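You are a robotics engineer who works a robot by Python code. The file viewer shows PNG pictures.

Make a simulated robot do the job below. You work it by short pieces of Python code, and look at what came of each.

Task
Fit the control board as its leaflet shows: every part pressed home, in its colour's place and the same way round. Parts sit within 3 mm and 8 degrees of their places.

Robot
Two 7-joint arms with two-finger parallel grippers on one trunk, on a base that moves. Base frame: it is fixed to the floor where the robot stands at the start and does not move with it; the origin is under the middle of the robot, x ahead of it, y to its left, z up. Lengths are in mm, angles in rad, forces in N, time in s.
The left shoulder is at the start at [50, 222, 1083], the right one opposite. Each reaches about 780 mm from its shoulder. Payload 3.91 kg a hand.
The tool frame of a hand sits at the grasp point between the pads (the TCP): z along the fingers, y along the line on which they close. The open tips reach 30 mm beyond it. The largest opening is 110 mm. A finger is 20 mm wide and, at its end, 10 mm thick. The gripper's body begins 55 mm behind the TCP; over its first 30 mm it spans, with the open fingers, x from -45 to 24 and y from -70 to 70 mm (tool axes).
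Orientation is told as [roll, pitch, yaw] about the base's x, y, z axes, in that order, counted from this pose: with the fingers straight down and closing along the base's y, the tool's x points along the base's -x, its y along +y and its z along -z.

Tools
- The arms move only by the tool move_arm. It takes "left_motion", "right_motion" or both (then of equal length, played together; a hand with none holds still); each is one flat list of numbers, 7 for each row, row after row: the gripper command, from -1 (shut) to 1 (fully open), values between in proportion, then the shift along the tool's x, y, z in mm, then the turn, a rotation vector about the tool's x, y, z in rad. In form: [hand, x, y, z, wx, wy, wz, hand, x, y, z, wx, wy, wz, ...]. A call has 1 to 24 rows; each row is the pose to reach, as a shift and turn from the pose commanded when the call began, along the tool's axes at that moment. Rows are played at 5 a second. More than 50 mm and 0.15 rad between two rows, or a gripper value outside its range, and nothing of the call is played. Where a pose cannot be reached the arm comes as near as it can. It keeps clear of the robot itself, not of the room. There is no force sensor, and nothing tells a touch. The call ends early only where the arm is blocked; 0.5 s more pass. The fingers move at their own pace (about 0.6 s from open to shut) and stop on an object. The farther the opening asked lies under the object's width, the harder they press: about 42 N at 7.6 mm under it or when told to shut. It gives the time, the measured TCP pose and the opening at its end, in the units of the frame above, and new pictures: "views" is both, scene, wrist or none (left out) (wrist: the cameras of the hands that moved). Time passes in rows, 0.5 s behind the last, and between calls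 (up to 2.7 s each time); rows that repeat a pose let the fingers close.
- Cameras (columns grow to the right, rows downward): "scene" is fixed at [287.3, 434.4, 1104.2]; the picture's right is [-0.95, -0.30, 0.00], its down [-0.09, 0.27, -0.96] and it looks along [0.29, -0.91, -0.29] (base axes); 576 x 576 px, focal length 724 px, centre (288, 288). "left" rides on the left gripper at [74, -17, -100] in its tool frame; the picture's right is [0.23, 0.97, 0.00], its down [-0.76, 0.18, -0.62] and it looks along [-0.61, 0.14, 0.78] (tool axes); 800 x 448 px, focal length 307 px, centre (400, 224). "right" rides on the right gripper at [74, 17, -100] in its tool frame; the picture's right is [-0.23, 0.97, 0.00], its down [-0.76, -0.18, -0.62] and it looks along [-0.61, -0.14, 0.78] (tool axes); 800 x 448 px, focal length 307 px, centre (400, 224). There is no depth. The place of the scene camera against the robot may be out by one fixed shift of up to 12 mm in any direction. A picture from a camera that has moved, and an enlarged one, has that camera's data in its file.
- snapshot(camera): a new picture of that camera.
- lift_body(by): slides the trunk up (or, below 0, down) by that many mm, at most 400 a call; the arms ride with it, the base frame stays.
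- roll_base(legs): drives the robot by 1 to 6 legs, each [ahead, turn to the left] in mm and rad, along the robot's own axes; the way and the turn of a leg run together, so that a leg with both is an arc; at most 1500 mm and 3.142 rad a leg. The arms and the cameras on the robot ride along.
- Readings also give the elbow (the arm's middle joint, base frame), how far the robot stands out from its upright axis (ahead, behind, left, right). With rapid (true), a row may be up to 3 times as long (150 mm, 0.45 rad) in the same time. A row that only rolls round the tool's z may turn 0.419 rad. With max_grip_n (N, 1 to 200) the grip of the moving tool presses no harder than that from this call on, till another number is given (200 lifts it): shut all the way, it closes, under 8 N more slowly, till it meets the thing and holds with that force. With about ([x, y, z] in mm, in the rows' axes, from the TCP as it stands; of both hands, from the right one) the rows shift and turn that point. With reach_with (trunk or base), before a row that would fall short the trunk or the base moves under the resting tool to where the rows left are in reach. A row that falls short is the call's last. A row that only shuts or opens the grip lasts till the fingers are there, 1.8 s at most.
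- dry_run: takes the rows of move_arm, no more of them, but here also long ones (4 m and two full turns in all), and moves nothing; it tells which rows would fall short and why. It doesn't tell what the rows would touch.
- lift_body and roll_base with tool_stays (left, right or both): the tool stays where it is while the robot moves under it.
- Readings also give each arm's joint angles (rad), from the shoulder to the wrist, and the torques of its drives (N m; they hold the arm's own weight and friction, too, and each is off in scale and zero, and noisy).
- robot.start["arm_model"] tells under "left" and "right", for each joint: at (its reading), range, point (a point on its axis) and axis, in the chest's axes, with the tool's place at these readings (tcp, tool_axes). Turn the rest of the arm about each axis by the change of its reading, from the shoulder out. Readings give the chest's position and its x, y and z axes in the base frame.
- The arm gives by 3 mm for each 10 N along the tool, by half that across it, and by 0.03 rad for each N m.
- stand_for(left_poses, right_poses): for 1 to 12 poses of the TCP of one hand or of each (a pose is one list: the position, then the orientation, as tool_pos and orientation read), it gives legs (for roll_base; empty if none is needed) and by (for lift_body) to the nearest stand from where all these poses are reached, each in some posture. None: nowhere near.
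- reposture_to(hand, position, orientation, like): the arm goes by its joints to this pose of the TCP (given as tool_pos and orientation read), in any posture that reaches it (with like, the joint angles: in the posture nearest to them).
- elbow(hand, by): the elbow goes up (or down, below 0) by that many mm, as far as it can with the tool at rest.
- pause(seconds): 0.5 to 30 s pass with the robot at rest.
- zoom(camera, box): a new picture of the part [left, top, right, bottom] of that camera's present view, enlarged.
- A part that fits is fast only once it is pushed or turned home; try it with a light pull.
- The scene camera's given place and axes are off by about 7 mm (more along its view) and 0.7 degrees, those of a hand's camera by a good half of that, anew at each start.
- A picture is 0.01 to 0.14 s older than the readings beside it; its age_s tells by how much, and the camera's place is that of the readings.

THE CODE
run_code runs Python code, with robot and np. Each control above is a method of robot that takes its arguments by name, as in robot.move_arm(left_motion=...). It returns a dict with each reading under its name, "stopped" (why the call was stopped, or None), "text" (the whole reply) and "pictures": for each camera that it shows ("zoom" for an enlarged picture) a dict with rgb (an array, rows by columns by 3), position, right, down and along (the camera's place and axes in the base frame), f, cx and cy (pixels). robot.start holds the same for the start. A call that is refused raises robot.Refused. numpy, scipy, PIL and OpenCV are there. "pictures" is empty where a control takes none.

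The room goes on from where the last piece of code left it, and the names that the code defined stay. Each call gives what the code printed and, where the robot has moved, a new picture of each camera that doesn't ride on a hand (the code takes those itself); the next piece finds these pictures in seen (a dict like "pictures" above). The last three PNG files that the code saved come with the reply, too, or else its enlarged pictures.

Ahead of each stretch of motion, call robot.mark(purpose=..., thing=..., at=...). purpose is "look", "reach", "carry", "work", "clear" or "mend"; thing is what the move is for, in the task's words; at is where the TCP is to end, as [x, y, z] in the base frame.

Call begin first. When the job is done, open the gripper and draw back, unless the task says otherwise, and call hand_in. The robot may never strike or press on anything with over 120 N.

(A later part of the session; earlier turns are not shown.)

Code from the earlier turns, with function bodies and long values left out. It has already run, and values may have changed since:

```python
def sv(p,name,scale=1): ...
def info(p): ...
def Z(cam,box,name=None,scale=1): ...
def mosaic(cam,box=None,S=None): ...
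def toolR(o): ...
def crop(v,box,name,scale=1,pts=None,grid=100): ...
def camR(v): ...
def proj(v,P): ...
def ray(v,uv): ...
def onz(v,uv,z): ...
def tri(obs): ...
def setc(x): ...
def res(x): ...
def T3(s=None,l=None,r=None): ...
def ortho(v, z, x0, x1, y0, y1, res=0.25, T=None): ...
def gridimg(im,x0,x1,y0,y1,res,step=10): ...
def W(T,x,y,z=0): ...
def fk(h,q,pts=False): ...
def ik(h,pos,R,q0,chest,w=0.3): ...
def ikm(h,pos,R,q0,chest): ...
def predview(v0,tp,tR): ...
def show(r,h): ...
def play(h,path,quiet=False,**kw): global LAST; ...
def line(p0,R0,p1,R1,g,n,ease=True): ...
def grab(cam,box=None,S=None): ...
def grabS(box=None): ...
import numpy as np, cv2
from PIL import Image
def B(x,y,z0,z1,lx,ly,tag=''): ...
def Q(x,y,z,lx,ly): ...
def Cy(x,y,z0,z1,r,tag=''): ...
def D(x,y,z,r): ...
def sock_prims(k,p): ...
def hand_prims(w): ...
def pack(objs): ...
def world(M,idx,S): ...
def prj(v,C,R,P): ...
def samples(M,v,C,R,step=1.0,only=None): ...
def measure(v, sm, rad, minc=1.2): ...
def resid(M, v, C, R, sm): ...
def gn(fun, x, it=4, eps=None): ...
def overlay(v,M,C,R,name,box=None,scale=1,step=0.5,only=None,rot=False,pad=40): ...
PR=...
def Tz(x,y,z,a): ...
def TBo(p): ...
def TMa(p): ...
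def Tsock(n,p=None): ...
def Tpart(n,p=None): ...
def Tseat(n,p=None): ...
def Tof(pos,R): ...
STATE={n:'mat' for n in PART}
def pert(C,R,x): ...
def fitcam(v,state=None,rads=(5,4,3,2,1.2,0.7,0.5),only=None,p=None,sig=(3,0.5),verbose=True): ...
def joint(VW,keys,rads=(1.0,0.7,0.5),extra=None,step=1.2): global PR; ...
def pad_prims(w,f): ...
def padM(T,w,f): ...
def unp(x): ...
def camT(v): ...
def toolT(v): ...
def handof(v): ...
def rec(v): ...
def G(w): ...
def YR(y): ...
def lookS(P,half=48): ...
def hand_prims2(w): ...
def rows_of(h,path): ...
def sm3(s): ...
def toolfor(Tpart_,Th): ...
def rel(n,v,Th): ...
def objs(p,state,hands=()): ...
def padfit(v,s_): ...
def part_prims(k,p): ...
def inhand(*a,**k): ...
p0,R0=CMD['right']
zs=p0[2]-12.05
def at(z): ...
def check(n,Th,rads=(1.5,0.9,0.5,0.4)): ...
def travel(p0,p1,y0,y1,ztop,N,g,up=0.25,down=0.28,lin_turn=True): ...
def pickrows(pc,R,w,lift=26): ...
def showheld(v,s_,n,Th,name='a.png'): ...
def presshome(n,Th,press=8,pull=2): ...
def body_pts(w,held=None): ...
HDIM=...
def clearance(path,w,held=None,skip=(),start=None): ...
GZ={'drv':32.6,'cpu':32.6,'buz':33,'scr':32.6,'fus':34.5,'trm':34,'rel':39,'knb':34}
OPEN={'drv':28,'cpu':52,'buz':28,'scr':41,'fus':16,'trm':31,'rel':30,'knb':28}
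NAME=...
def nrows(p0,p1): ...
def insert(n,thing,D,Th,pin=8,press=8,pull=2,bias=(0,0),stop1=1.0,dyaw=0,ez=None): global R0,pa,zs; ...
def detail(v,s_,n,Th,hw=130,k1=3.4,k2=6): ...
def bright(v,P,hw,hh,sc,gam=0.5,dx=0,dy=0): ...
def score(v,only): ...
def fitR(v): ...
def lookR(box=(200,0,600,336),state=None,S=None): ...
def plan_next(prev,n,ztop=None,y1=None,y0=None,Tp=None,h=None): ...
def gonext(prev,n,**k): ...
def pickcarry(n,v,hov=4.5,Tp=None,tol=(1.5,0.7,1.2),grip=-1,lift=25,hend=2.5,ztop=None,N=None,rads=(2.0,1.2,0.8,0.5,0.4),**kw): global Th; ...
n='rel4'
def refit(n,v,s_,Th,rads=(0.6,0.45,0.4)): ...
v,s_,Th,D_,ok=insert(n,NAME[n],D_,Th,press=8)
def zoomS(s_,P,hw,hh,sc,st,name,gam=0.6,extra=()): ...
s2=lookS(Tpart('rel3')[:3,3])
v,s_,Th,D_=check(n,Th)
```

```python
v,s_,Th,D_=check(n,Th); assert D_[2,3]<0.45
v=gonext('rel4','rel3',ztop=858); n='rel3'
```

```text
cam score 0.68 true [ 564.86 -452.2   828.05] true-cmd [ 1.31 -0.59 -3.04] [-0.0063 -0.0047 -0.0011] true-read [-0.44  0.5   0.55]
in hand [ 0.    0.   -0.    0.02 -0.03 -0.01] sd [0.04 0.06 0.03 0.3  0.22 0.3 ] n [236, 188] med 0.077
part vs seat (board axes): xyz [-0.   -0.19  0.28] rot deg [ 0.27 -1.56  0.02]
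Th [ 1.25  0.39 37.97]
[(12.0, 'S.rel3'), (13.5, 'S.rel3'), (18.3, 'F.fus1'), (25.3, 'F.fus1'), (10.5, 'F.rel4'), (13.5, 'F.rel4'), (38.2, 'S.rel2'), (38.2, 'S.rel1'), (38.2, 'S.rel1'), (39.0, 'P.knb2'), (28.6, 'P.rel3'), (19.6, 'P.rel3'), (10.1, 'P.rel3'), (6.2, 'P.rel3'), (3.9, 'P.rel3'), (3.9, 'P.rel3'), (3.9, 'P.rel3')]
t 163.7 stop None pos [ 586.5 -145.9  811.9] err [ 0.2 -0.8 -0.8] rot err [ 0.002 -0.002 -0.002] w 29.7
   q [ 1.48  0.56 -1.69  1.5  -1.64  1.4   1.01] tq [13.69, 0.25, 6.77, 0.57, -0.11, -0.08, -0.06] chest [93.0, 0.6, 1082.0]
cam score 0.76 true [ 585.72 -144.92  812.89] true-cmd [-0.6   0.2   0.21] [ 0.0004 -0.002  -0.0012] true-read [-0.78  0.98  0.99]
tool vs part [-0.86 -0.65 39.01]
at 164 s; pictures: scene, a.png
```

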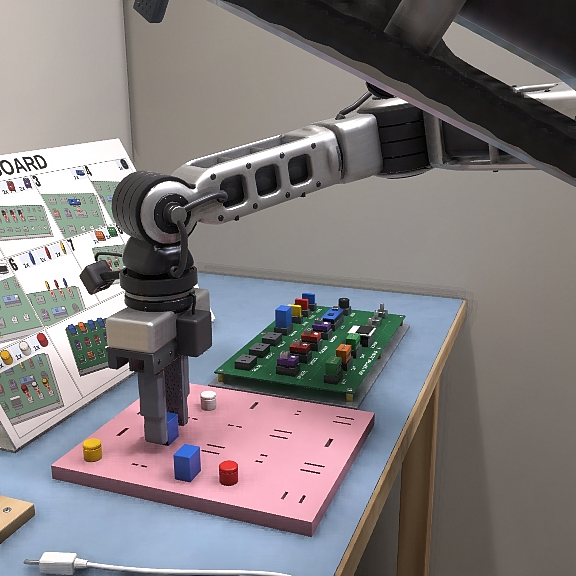

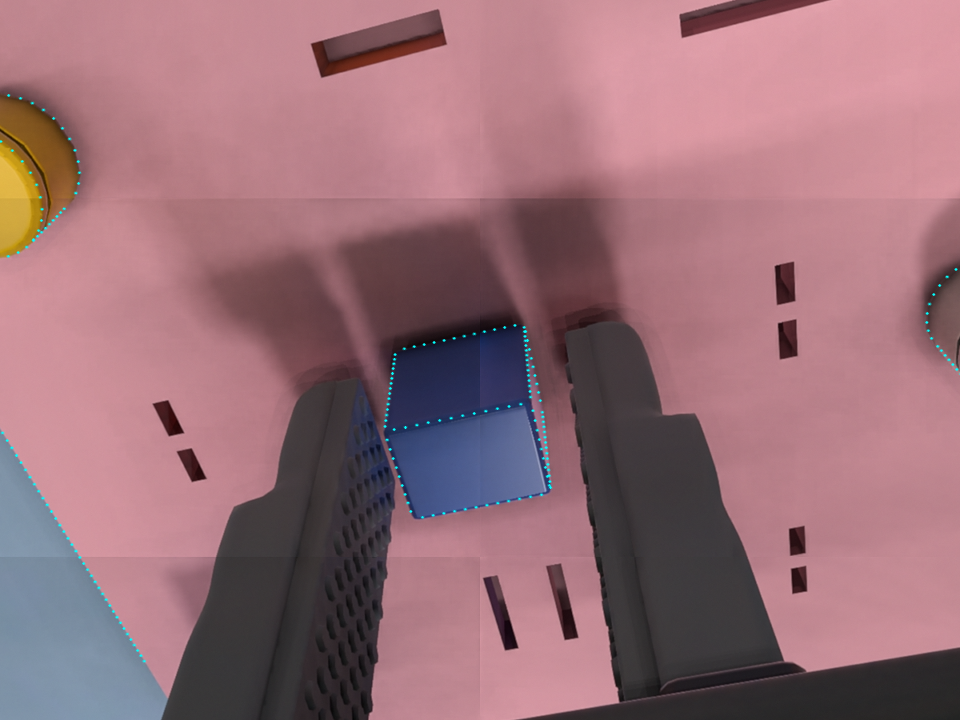

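```python
EB=np.array([1.0,0.0,0.0])
v,s_,Th,D_=pickcarry(n,v,hend=5,tol=(1.8,0.8,2.0),ztop=860)
Th,D_=refit(n,v,s_,Th); showheld(v,s_,n,Th)
```

```text
[(40.6, 'P.rel1'), (39.2, 'P.knb2'), (24.5, 'P.knb2'), (23.9, 'P.knb2'), (24.1, 'P.knb2'), (23.2, 'S.rel1'), (23.2, 'S.rel1'), (22.4, 'S.rel2'), (17.7, 'S.rel3'), (12.2, 'S.rel3'), (9.5, 'S.rel3'), (4.5, 'S.rel3')]
t 167.5 stop None pos [ 567.9 -411.3  842.1] err [ 1.3 -0.8  0.8] rot err [ 0.002 -0.002 -0.002] w 19.4
   q [ 1.51  1.12 -1.65  1.44 -1.58  1.43  0.38] tq [10.79, 0.43, 6.86, 0.09, -0.07, -0.08, -0.07] chest [93.0, 0.5, 1082.5]
cam score 0.67 true [ 568.56 -409.83  842.47] true-cmd [1.94 0.65 1.15] [ 0.0017 -0.0007 -0.0009] true-read [0.66 1.47 0.37]
in hand [ 0.08 -0.02  0.47  1.2  -1.33  0.9 ] sd [0.03 0.05 0.03 0.28 0.2  0.28] n [241, 261] med 0.086
part vs seat (board axes): xyz [ 1.    0.73 14.12] rot deg [ 0.78 -0.8  -0.05]
Th [ 0.95  0.28 38.54]
tips [1.11 0.84 6.12 1.  ]
in hand [-0.05 -0.01  0.04  0.03 -1.22 -0.02] sd [0.03 0.02 0.03 0.09 0.17 0.09] n [232, 260] med 0.084
part vs seat (board axes): xyz [ 0.95  0.89 14.17] rot deg [ 0.11 -0.73 -0.06]
tips [1.06 0.91 6.17 1.  ]
at 168 s; pictures: scene, a.png
```

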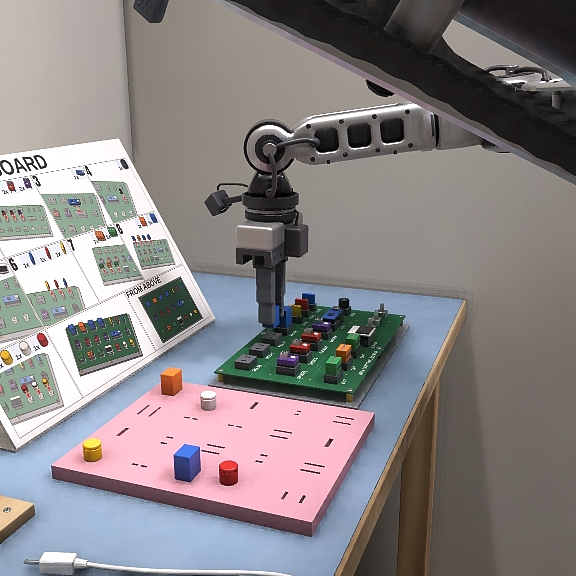

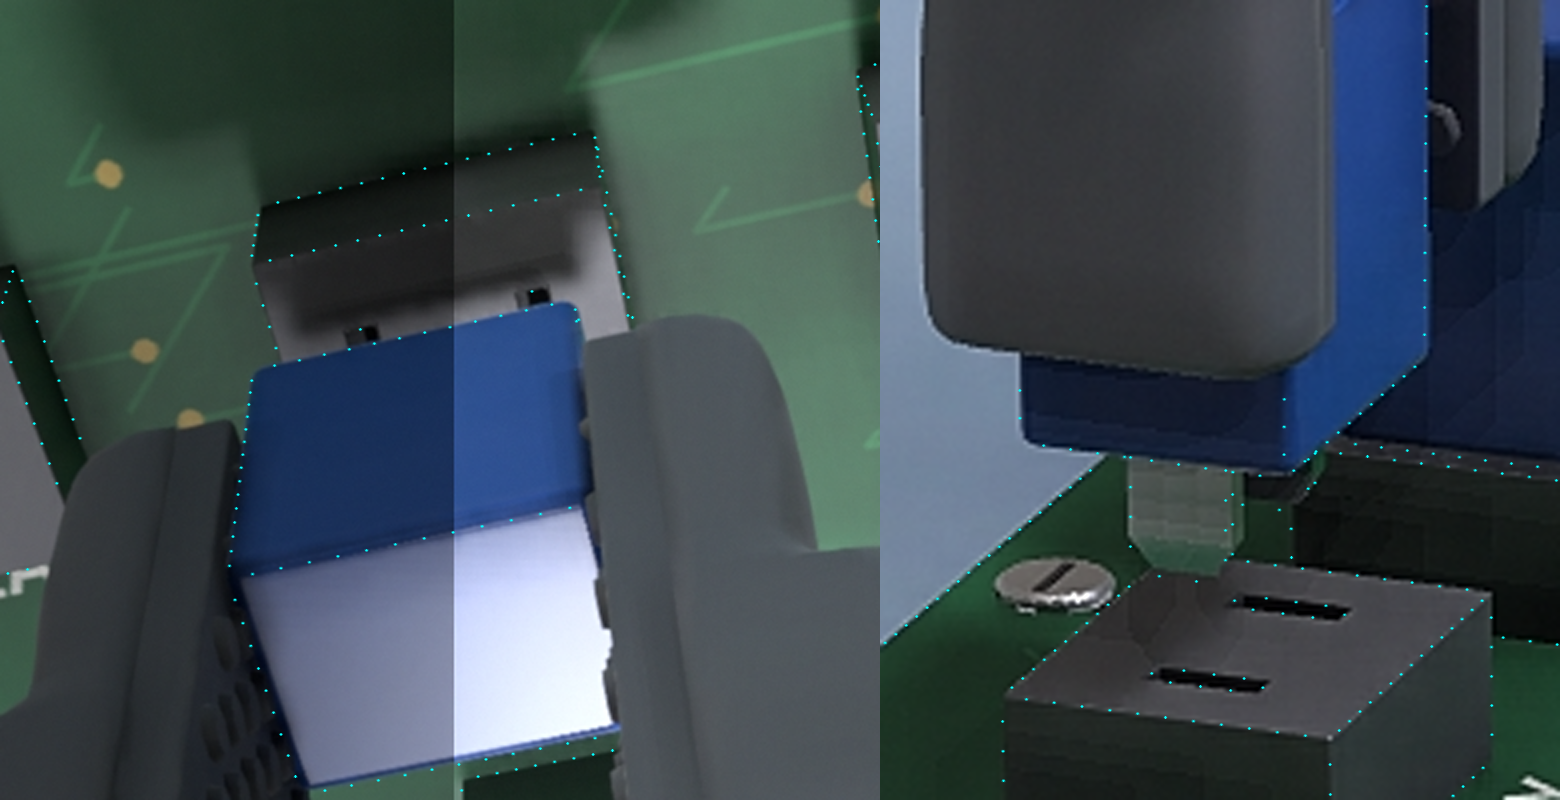

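```python
v,s_,Th,D_,ok=insert(n,NAME[n],D_,Th,press=9,pull=3.5,stop1=0.3,bias=(0.15,0)); print(ok)
```

```text
cam score 0.67 true [ 567.67 -410.52  833.34] true-cmd [1.97 0.82 5.44] [-0.002  -0.0047 -0.003 ] true-read [1.07 1.58 1.14]
in hand [ 0.18 -0.32 -0.12  0.79 -0.85  0.21] sd [0.03 0.06 0.03 0.3  0.21 0.29] n [235, 216] med 0.072
part vs seat (board axes): xyz [ 0.44 -0.3   4.93] rot deg [ 0.37 -1.46 -0.05]
Th [ 1.08  0.43 38.61]
t 170.2 stop None pos [ 568.7 -410.8  828. ] err [ 3.   0.5 -3.1] rot err [-0.    -0.003 -0.001] w 19.4
   q [ 1.48  1.12 -1.65  1.44 -1.59  1.4   0.38] tq [12.27, 2.61, 8.03, -0.02, 0.07, 0.59, -0.11] chest [95.4, 0.1, 1081.8]
cam score 0.67 true [ 567.86 -410.69  828.7 ] true-cmd [ 2.16  0.65 -2.41] [ 0.0013 -0.0022 -0.0003] true-read [-0.84  0.11  0.7 ]
in hand [-0.03  0.1  -0.04  0.47 -0.05 -0.35] sd [0.04 0.06 0.03 0.3  0.22 0.3 ] n [234, 193] med 0.077
part vs seat (board axes): xyz [ 0.51 -0.23  0.23] rot deg [ 0.82 -1.34 -0.1 ]
Th [ 1.05  0.33 38.65]
True
at 170 s; pictures: scene, a.png
```

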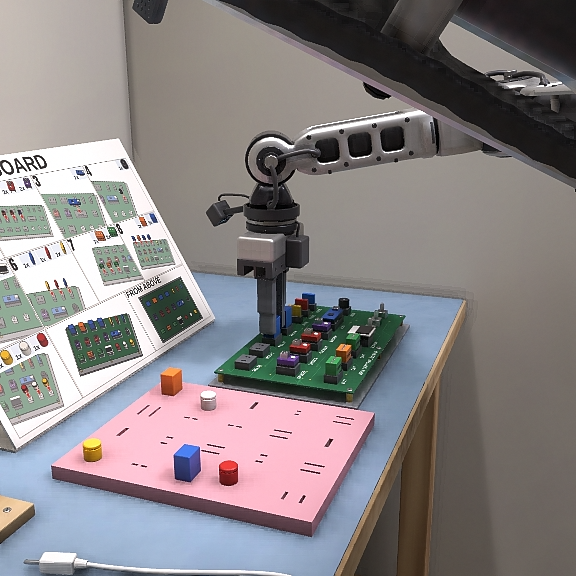

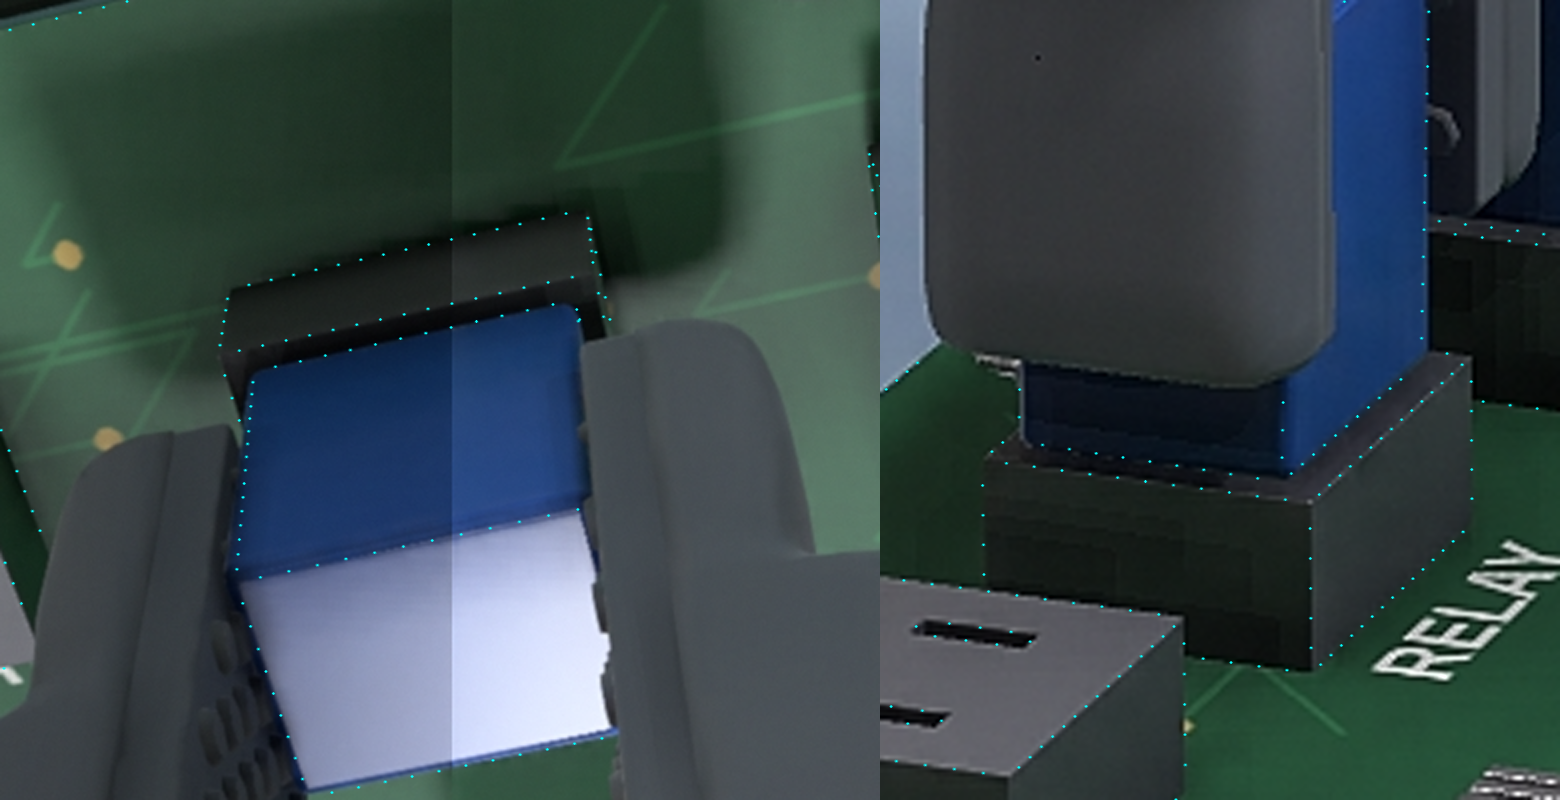

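```python
EM=np.array([0.6,0.6,0.1])
v=gonext('rel3','rel2',ztop=857); n='rel2'
```

```text
[(6.0, 'F.rel4'), (6.0, 'F.rel4'), (6.0, 'F.rel4'), (10.9, 'F.rel4'), (11.3, 'F.rel3'), (15.9, 'F.rel3'), (36.2, 'P.rel2'), (27.7, 'P.rel2'), (14.8, 'P.rel2'), (6.4, 'P.rel2'), (4.1, 'P.rel2'), (4.1, 'P.rel2'), (4.1, 'P.rel2')]
t 173.5 stop None pos [ 630.6 -246.6  812.7] err [-0.1  1.  -0.1] rot err [-0.001  0.004 -0.003] w 29.5
   q [ 1.48  0.67 -1.69  1.28 -1.58  1.39  0.66] tq [13.9, 0.22, 6.46, 0.31, -0.13, -0.08, -0.01] chest [93.7, 0.0, 1081.2]
cam score 0.73 true [ 631.   -245.74  813.42] true-cmd [0.31 1.82 0.64] [-0.0001  0.0054 -0.0009] true-read [0.4  0.86 0.72]
tool vs part [-0.35  1.21 39.54]
at 173 s; pictures: scene, a.png
```

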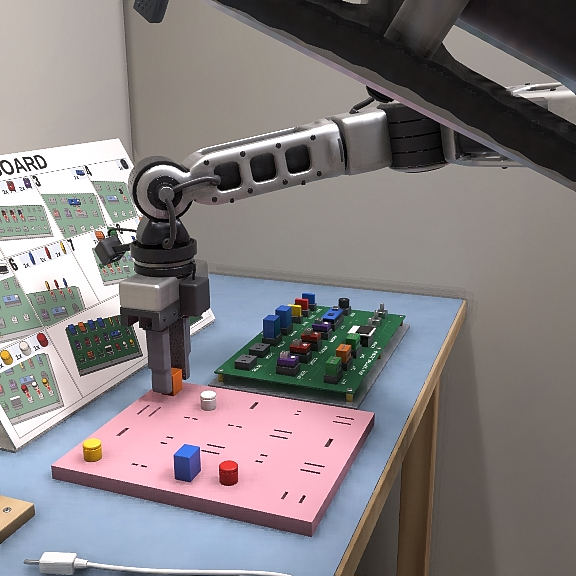

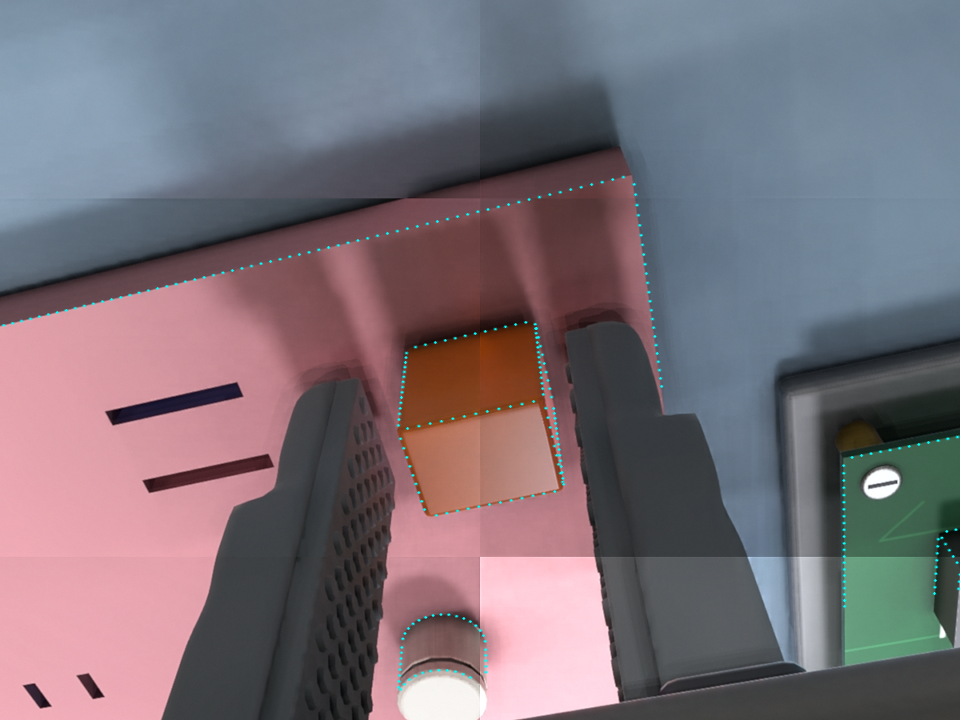

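```python
EB=np.array([1.2,0.2,0.3])
v,s_,Th,D_=pickcarry(n,v,hend=5,tol=(1.8,0.8,2.0),ztop=856,N=7)
Th,D_=refit(n,v,s_,Th); showheld(v,s_,n,Th)
```

```text
corrected [ 0.29 -1.22 -0.54]
[(41.6, 'P.knb2'), (44.1, 'P.knb2'), (23.7, 'S.rel1'), (19.2, 'S.rel1'), (18.9, 'S.rel2'), (13.4, 'S.rel2'), (9.2, 'S.rel2'), (4.2, 'S.rel2')]
t 176.5 stop None pos [ 571.5 -367.3  841.2] err [2.  1.5 0.2] rot err [-0.001  0.004 -0.003] w 19.5
   q [ 1.52  1.06 -1.66  1.51 -1.58  1.44  0.5 ] tq [11.11, 0.74, 6.79, 0.48, -0.15, -0.05, 0.0] chest [93.7, 0.0, 1081.2]
cam score 0.71 true [ 571.49 -367.09  841.49] true-cmd [1.97 1.7  0.48] [-0.0004  0.0055 -0.0008] true-read [-0.01  0.21  0.29]
in hand [ 0.59 -0.1   0.18  1.22 -2.54  0.05] sd [0.03 0.05 0.03 0.28 0.18 0.28] n [238, 272] med 0.078
part vs seat (board axes): xyz [ 1.07  1.41 12.86] rot deg [ 0.66 -1.14  0.2 ]
Th [ 0.59  0.34 38.82]
tips [1.23 1.51 4.86 1.  ]
in hand [-0.16 -0.02 -0.05  0.06  0.95 -0.01] sd [0.03 0.02 0.03 0.09 0.19 0.1 ] n [235, 235] med 0.06
part vs seat (board axes): xyz [ 0.91  1.64 12.81] rot deg [-0.    0.85 -0.05]
tips [0.79 1.64 4.82 1.  ]
at 176 s; pictures: scene, a.png
```

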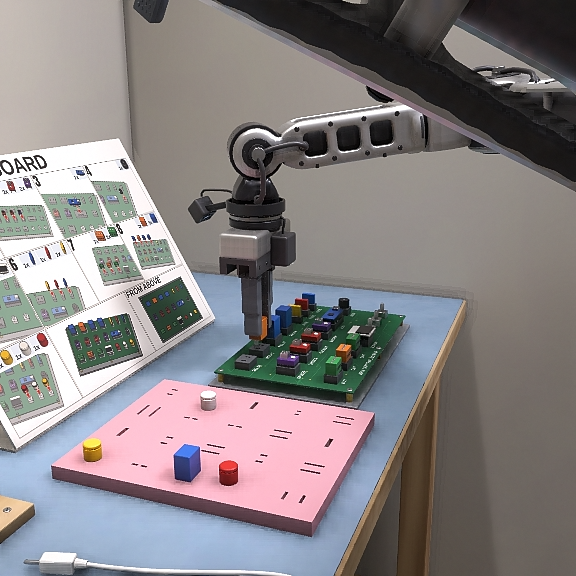

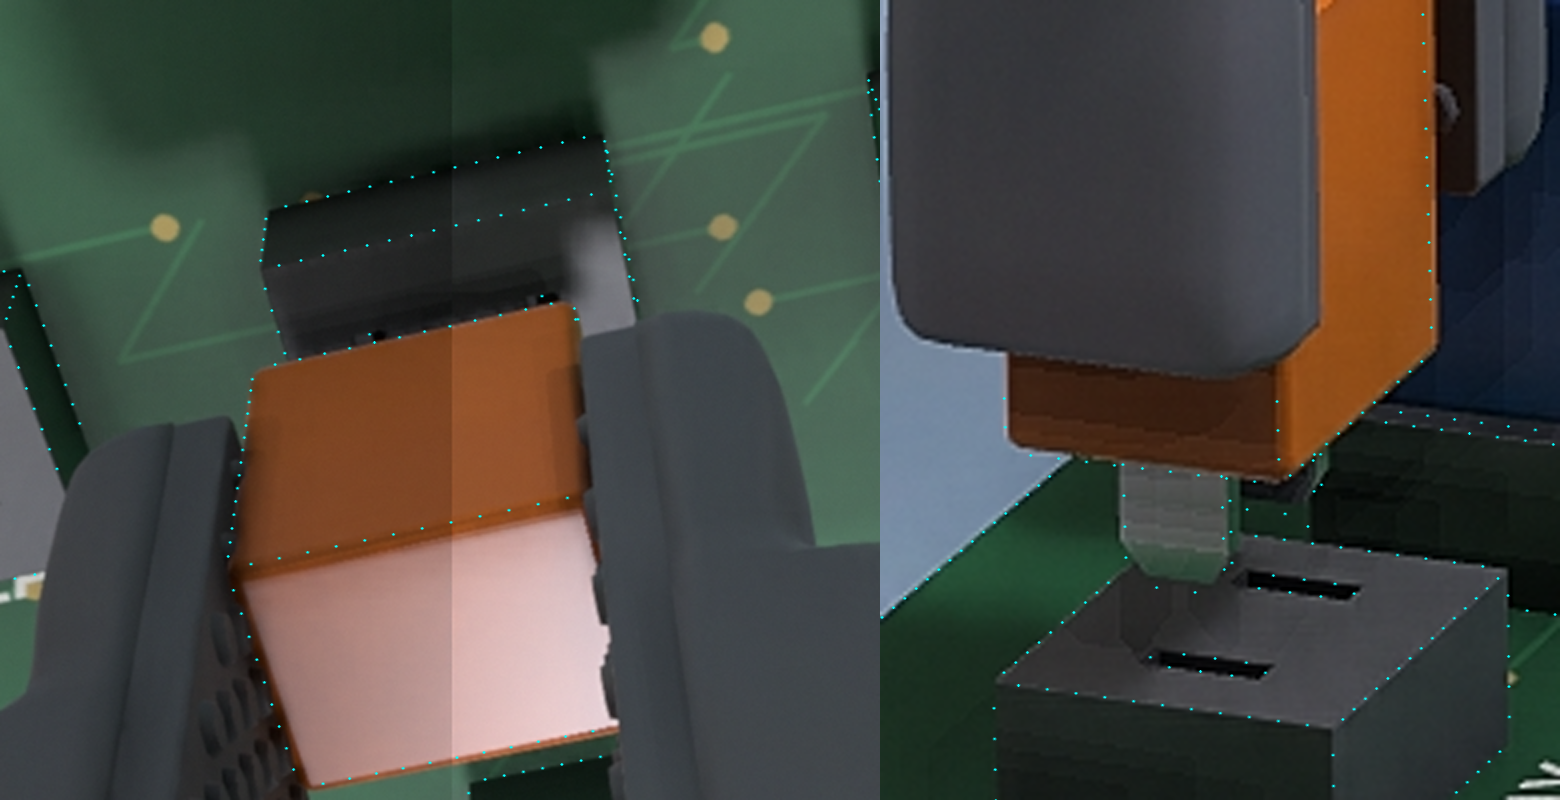

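```python
v,s_,Th,D_,ok=insert(n,NAME[n],D_,Th,press=9,pull=3.5,stop1=0.3,bias=(0.05,0.2)); print(ok)
```

```text
cam score 0.71 true [ 570.38 -368.72  833.53] true-cmd [1.71 1.46 5.26] [-0.0006 -0.0009 -0.0008] true-read [-0.12  1.98 -0.07]
in hand [ 0.17 -0.15 -0.04  1.05 -3.68 -0.1 ] sd [0.03 0.05 0.03 0.29 0.2  0.29] n [239, 227] med 0.066
part vs seat (board axes): xyz [ 0.3  -0.19  4.82] rot deg [ 0.6  -1.61 -0.11]
Th [ 0.6   0.27 38.91]
t 179.0 stop None pos [ 570.2 -369.4  829. ] err [ 1.5  0.8 -2.5] rot err [ 0.001 -0.007 -0.002] w 19.5
   q [ 1.49  1.07 -1.68  1.51 -1.6   1.39  0.5 ] tq [11.22, 3.33, 6.43, 0.62, 0.11, 1.42, -0.05] chest [94.9, -0.2, 1084.0]
cam score 0.72 true [ 570.45 -368.84  828.99] true-cmd [ 1.79  1.35 -2.49] [ 0.0015 -0.0043  0.0009] true-read [ 0.25  0.56 -0.01]
in hand [-0.05  0.13 -0.07  0.85 -0.04 -0.39] sd [0.04 0.06 0.03 0.31 0.21 0.29] n [239, 189] med 0.079
part vs seat (board axes): xyz [ 0.46 -0.09  0.21] rot deg [ 1.23 -1.83 -0.23]
Th [ 0.54  0.14 38.97]
True
at 179 s; pictures: scene, a.png
```

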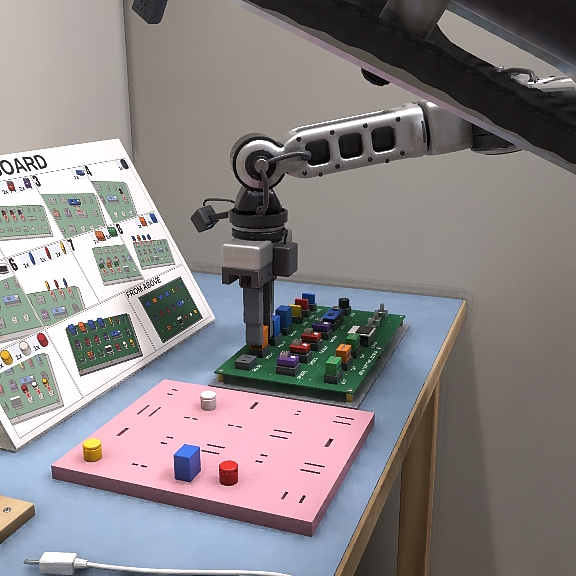

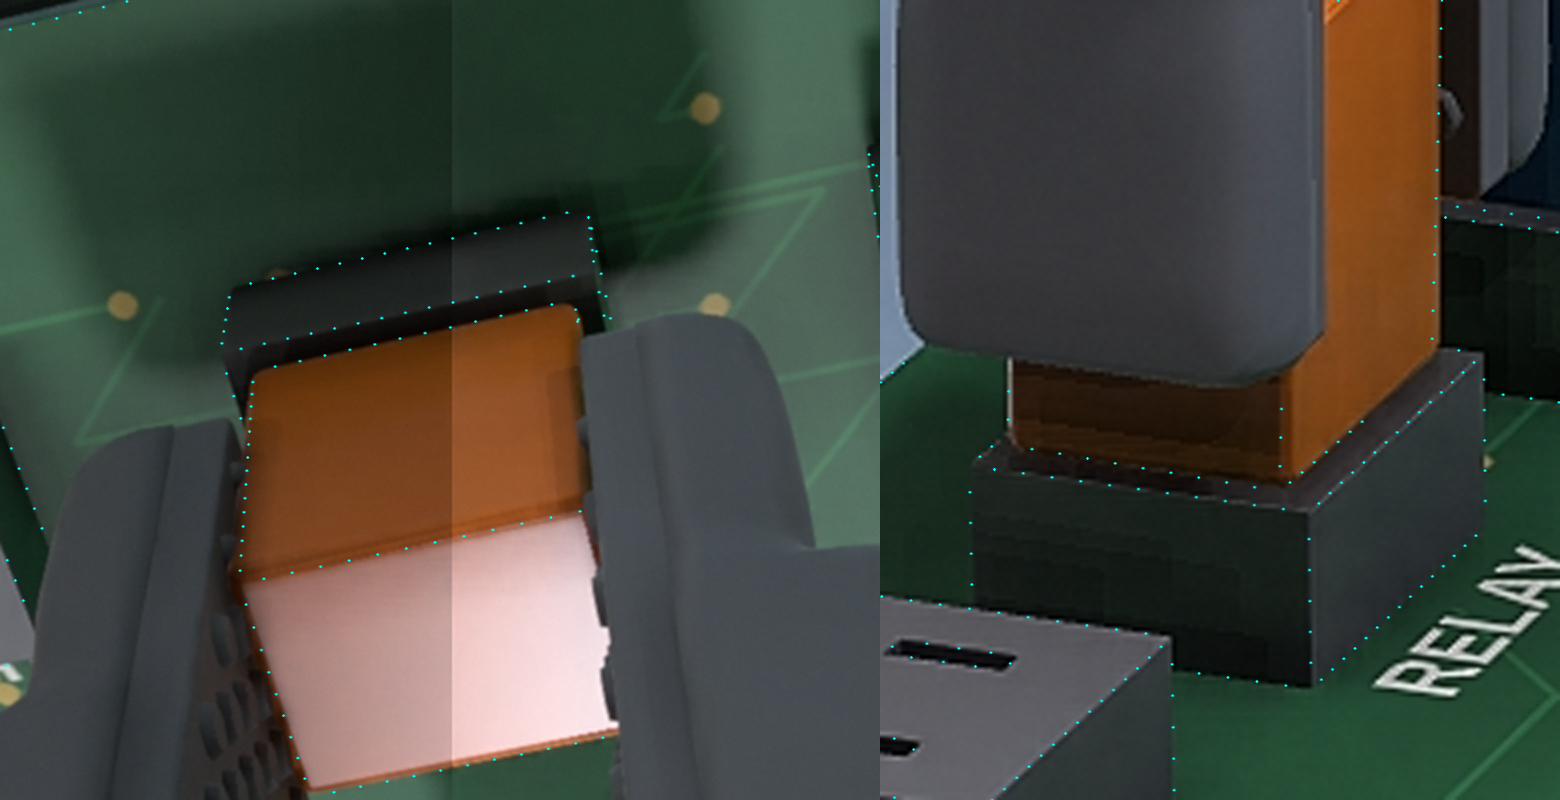

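```python
EM=np.array([-0.5,0.5,0.0])
v=gonext('rel2','rel1',ztop=857); n='rel1'
```

```text
[(5.3, 'F.rel3'), (5.3, 'F.rel3'), (5.3, 'F.rel3'), (10.0, 'F.rel3'), (10.3, 'F.rel2'), (12.9, 'F.rel2'), (32.0, 'F.drv1'), (38.1, 'P.knb2'), (38.7, 'P.knb2'), (29.9, 'P.rel1'), (21.0, 'P.rel1'), (10.8, 'P.rel1'), (6.6, 'P.rel1'), (4.2, 'P.rel1'), (4.2, 'P.rel1'), (4.2, 'P.rel1')]
t 182.8 stop None pos [539.8 -91.4 811.8] err [-0.1  0.9 -1.1] rot err [ 0.     0.001 -0.001] w 29.8
   q [ 1.47  0.5  -1.7   1.66 -1.67  1.4   1.23] tq [12.93, 0.67, 6.8, 0.54, -0.1, -0.02, -0.05] chest [93.8, -1.6, 1081.1]
cam score 0.72 true [540.01 -91.71 811.49] true-cmd [ 0.15  0.62 -1.39] [0.0004 0.0019 0.0008] true-read [ 0.21 -0.31 -0.31]
tool vs part [ 0.64  0.16 37.61]
at 183 s; pictures: scene, a.png
```

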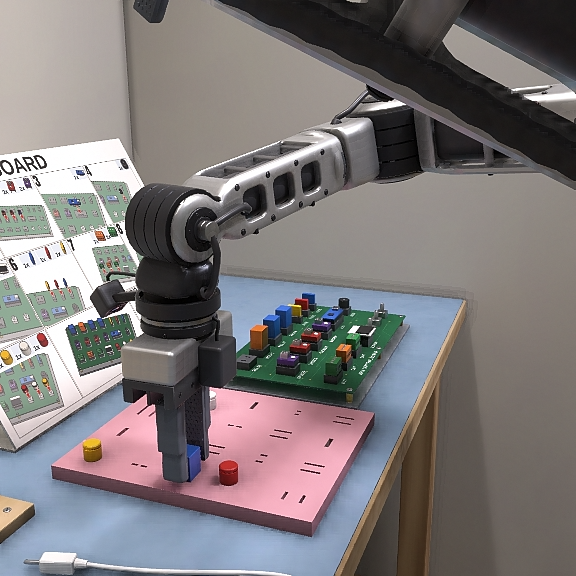

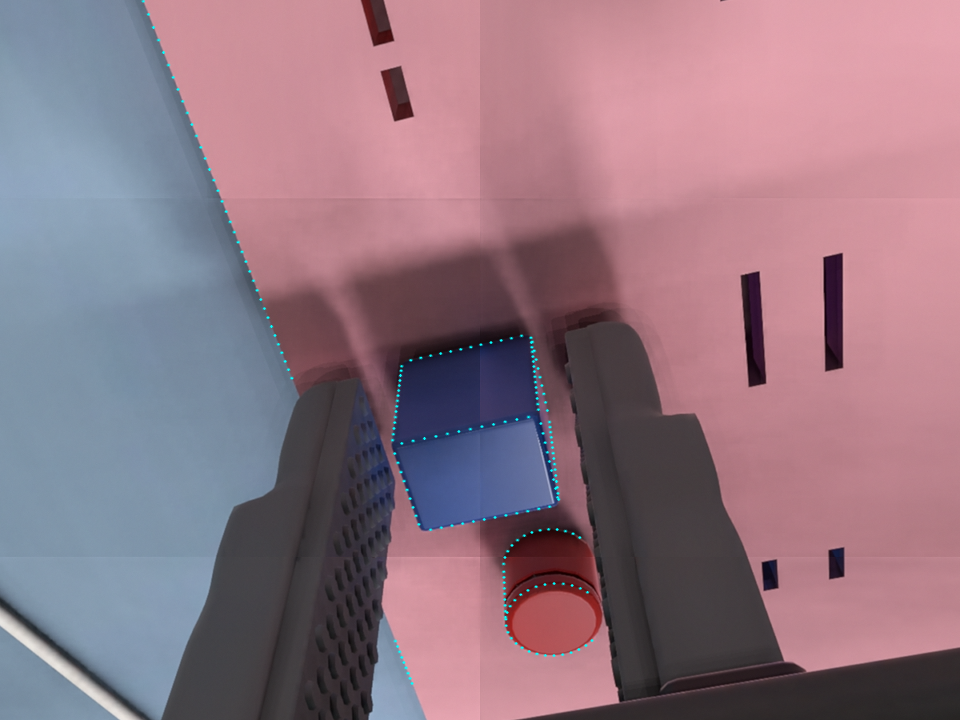

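```python
EB=np.array([1.3,0.5,0.3])
v,s_,Th,D_=pickcarry(n,v,hend=5,tol=(1.8,0.8,2.0),ztop=857)
Th,D_=refit(n,v,s_,Th); showheld(v,s_,n,Th)
```

```text
[(23.2, 'P.knb1'), (28.5, 'P.knb1'), (39.6, 'P.knb1'), (33.8, 'P.knb2'), (22.7, 'P.knb2'), (22.5, 'P.knb2'), (26.1, 'S.rel1'), (17.7, 'S.rel1'), (12.1, 'S.rel1'), (9.2, 'S.rel1'), (4.2, 'S.rel1')]
t 186.4 stop None pos [ 573.5 -328.2  840.1] err [ 1.2 -1.   0.5] rot err [-0.001  0.001 -0.001] w 19.5
   q [ 1.53  1.   -1.69  1.55 -1.59  1.42  0.61] tq [11.73, 1.02, 6.86, 0.58, -0.13, -0.06, -0.02] chest [94.2, 0.3, 1081.8]
cam score 0.68 true [ 573.86 -326.68  839.22] true-cmd [ 1.58  0.51 -0.4 ] [-0.0003  0.0039  0.0005] true-read [ 0.36  1.52 -0.88]
in hand [ 0.35 -0.04  0.25  1.24 -2.51 -0.1 ] sd [0.03 0.06 0.03 0.3  0.19 0.29] n [231, 266] med 0.095
part vs seat (board axes): xyz [ 0.49 -0.04 12.05] rot deg [ 0.68 -1.21  0.06]
Th [-0.29  0.29 37.36]
tips [0.66 0.06 4.06 1.  ]
in hand [-0.2  -0.02 -0.07  0.06  0.9  -0.04] sd [0.03 0.02 0.03 0.09 0.19 0.1 ] n [232, 244] med 0.07
part vs seat (board axes): xyz [ 0.29  0.14 11.98] rot deg [0.   0.73 0.01]
tips [0.19 0.14 3.98 1.  ]
at 186 s; pictures: scene, a.png
```

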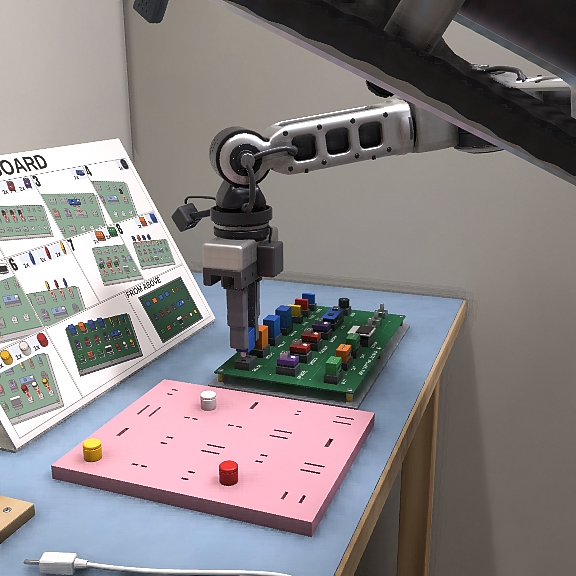

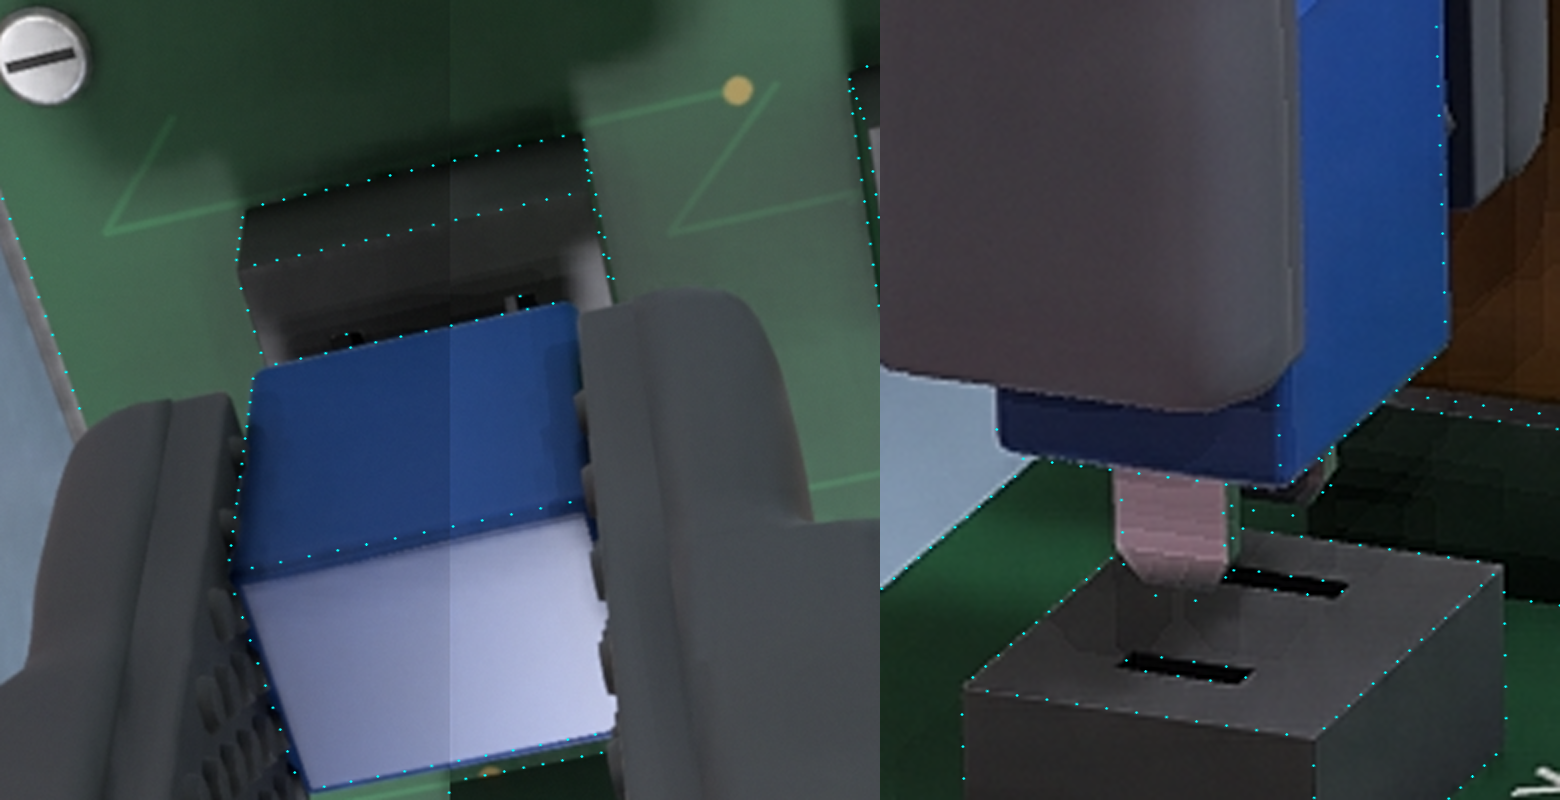

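```python
v,s_,Th,D_,ok=insert(n,NAME[n],D_,Th,press=9,pull=3.5,stop1=0.3,bias=(-0.05,0)); print(ok)
s2=lookS(Tseat('knb2')[:3,3]); _=zoomS(s2,Tseat('knb2')[:3,3],110,110,4.5,STATE,'b.png',gam=0.8)
Image.fromarray(np.hstack([cv2.resize(Z('scene',b)['rgb'],(576,576)) for b in ([74,432,110,468],[210,455,246,491])])).save('c.png')
```

```text
cam score 0.68 true [ 573.99 -326.76  832.92] true-cmd [1.99 0.56 6.08] [-0.0022  0.0022 -0.0002] true-read [0.09 1.04 0.62]
in hand [ 0.19 -0.17  0.08  1.36 -3.33 -0.15] sd [0.03 0.06 0.03 0.31 0.2  0.29] n [229, 238] med 0.078
part vs seat (board axes): xyz [ 0.68 -0.16  5.76] rot deg [ 0.68 -1.28 -0.12]
Th [-0.3   0.28 37.35]
t 188.9 stop None pos [ 574.  -328.3  826.1] err [ 2.  -1.  -3.9] rot err [-0.002  0.    -0.   ] w 19.5
   q [ 1.51  1.   -1.69  1.55 -1.6   1.4   0.61] tq [12.58, 1.93, 7.61, 0.66, 0.04, 0.46, -0.08] chest [94.1, -0.2, 1080.6]
cam score 0.7 true [ 573.81 -326.87  827.37] true-cmd [ 1.82  0.44 -2.67] [0.0001 0.0023 0.0006] true-read [-0.19  1.43  1.27]
in hand [-0.01  0.18  0.03  0.77  0.07 -0.37] sd [0.04 0.06 0.03 0.32 0.22 0.31] n [231, 192] med 0.084
part vs seat (board axes): xyz [ 0.49 -0.03  0.24] rot deg [ 1.25 -1.22 -0.28]
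Th [-0.32  0.11 37.32]
True
at 189 s; pictures: scene, a.png, b.png, c.png
```

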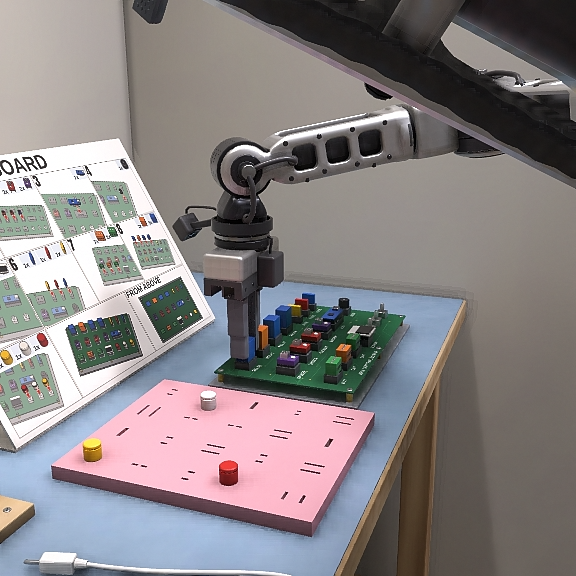

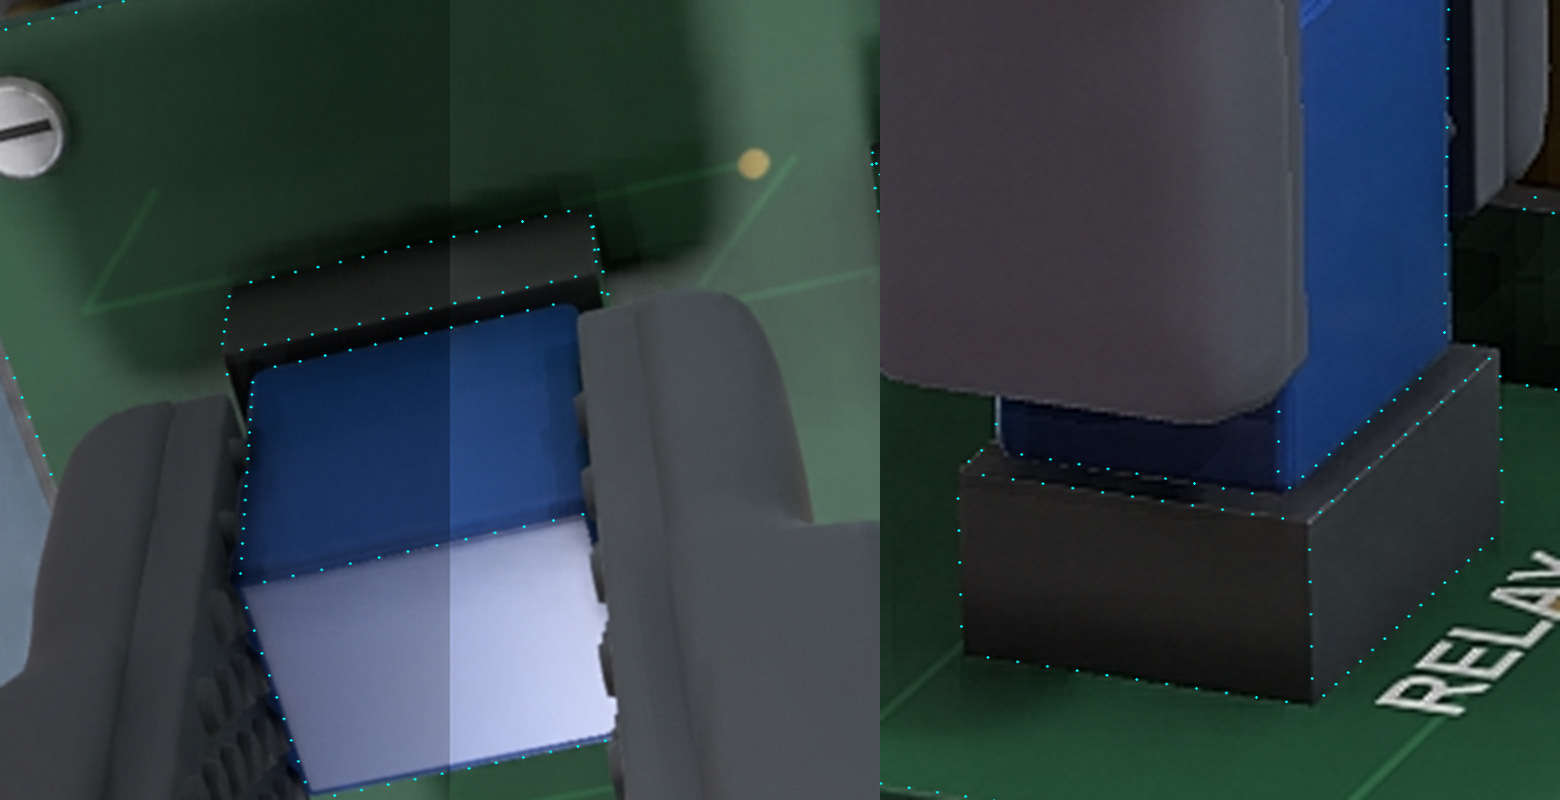

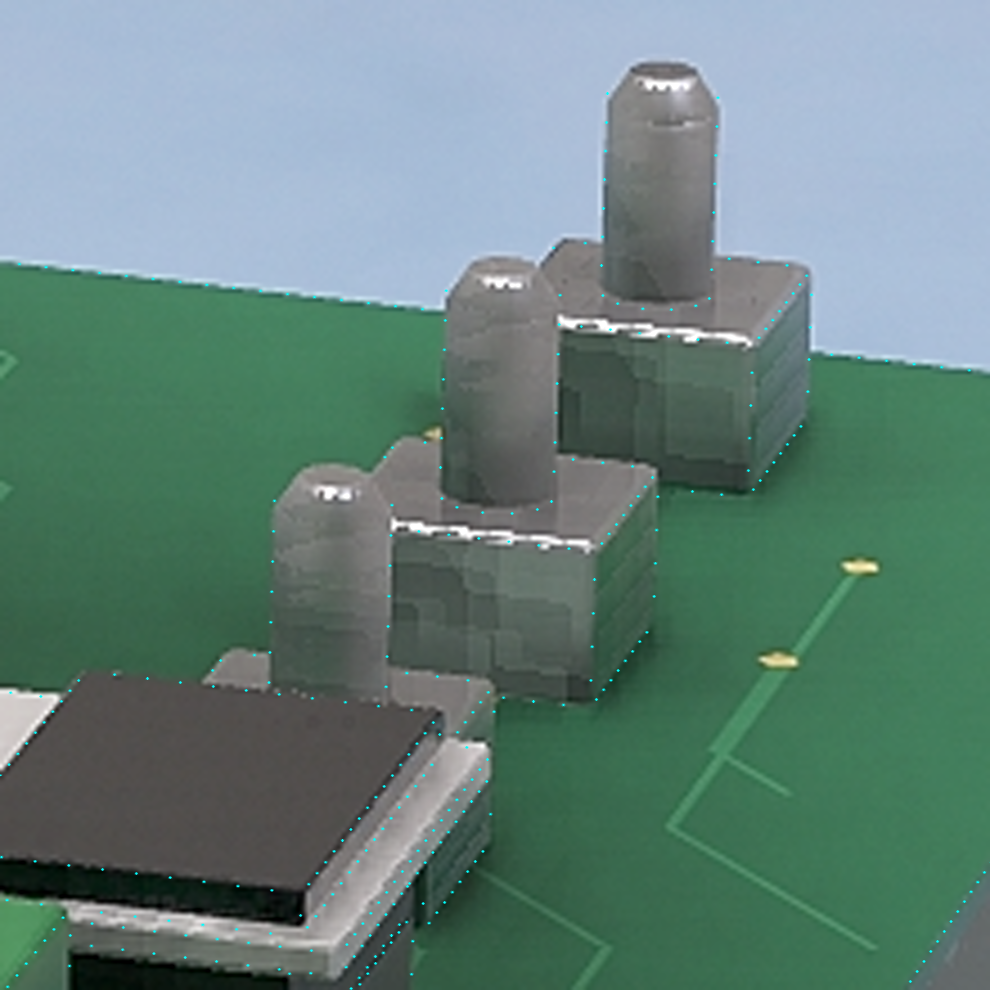

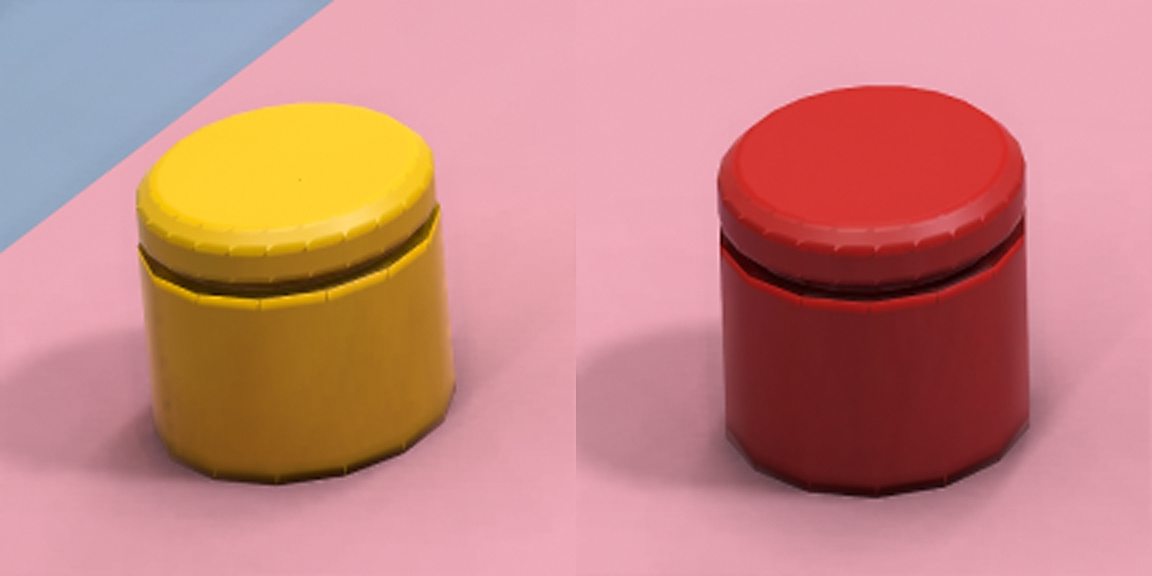

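```python
GZ['knb']=36; OPEN['knb']=28; EM=np.array([0.3,0.5,-0.3])
def trap(u,a=0.25):
    u=np.clip(u,0,1); vm=1/(1-a)
    return vm*u*u/(2*a) if u<a else (1-vm*(1-u)**2/(2*a) if u>1-a else vm*(u-a/2))
def travel(p0,p1,y0,y1,ztop,N,g,up=0.25,down=0.28):
    out=[]; long_=np.linalg.norm((p1-p0)[:2])>380
    for i in range(1,N+1):
        u=i/N; s=(trap if long_ else sm3)(min(u/0.94,1)); p=p0+(p1-p0)*s
        if long_: up,down=0.2,0.22
        p[2]=p0[2]+(ztop-p0[2])*np.sin(min(u/up,1)*np.pi/2)+(p1[2]-ztop)*sm3((u-(1-down))/down)
        out.append((p,YR(y0+(y1-y0)*u),g))
    return out
v=gonext('rel1','knb3',ztop=854); n='knb3'
s2=lookS(Tseat('rel2')[:3,3]+[0,0,10]); _=zoomS(s2,Tseat('rel2')[:3,3]+[0,-25,10],230,200,2.6,STATE,'b.png',gam=0.8)
```

```text
[(6.3, 'F.rel2'), (6.3, 'F.rel2'), (6.3, 'F.rel2'), (9.9, 'F.rel2'), (8.1, 'F.rel1'), (11.4, 'F.rel1'), (35.0, 'P.knb2'), (36.2, 'P.knb2'), (38.3, 'P.knb3'), (28.8, 'P.knb3'), (15.5, 'P.knb3'), (9.5, 'P.knb3'), (6.2, 'P.knb3'), (6.2, 'P.knb3'), (6.2, 'P.knb3')]
t 192.4 stop None pos [637.4 -93.9 809. ] err [ 0.6  0.5 -1.2] rot err [-0.002  0.    -0.   ] w 29.5
   q [ 1.47  0.3  -1.68  1.13 -1.6   1.4   0.89] tq [15.05, -0.17, 6.1, 0.1, -0.07, -0.02, -0.07] chest [94.2, 1.5, 1080.7]
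cam score 0.84 true [636.78 -93.47 810.87] true-cmd [-0.05  0.94  0.69] [-0.0019  0.0001  0.0008] true-read [-0.62  0.43  1.87]
tool vs part [-0.37  0.42 36.99]
at 192 s; pictures: scene, a.png, b.png
```

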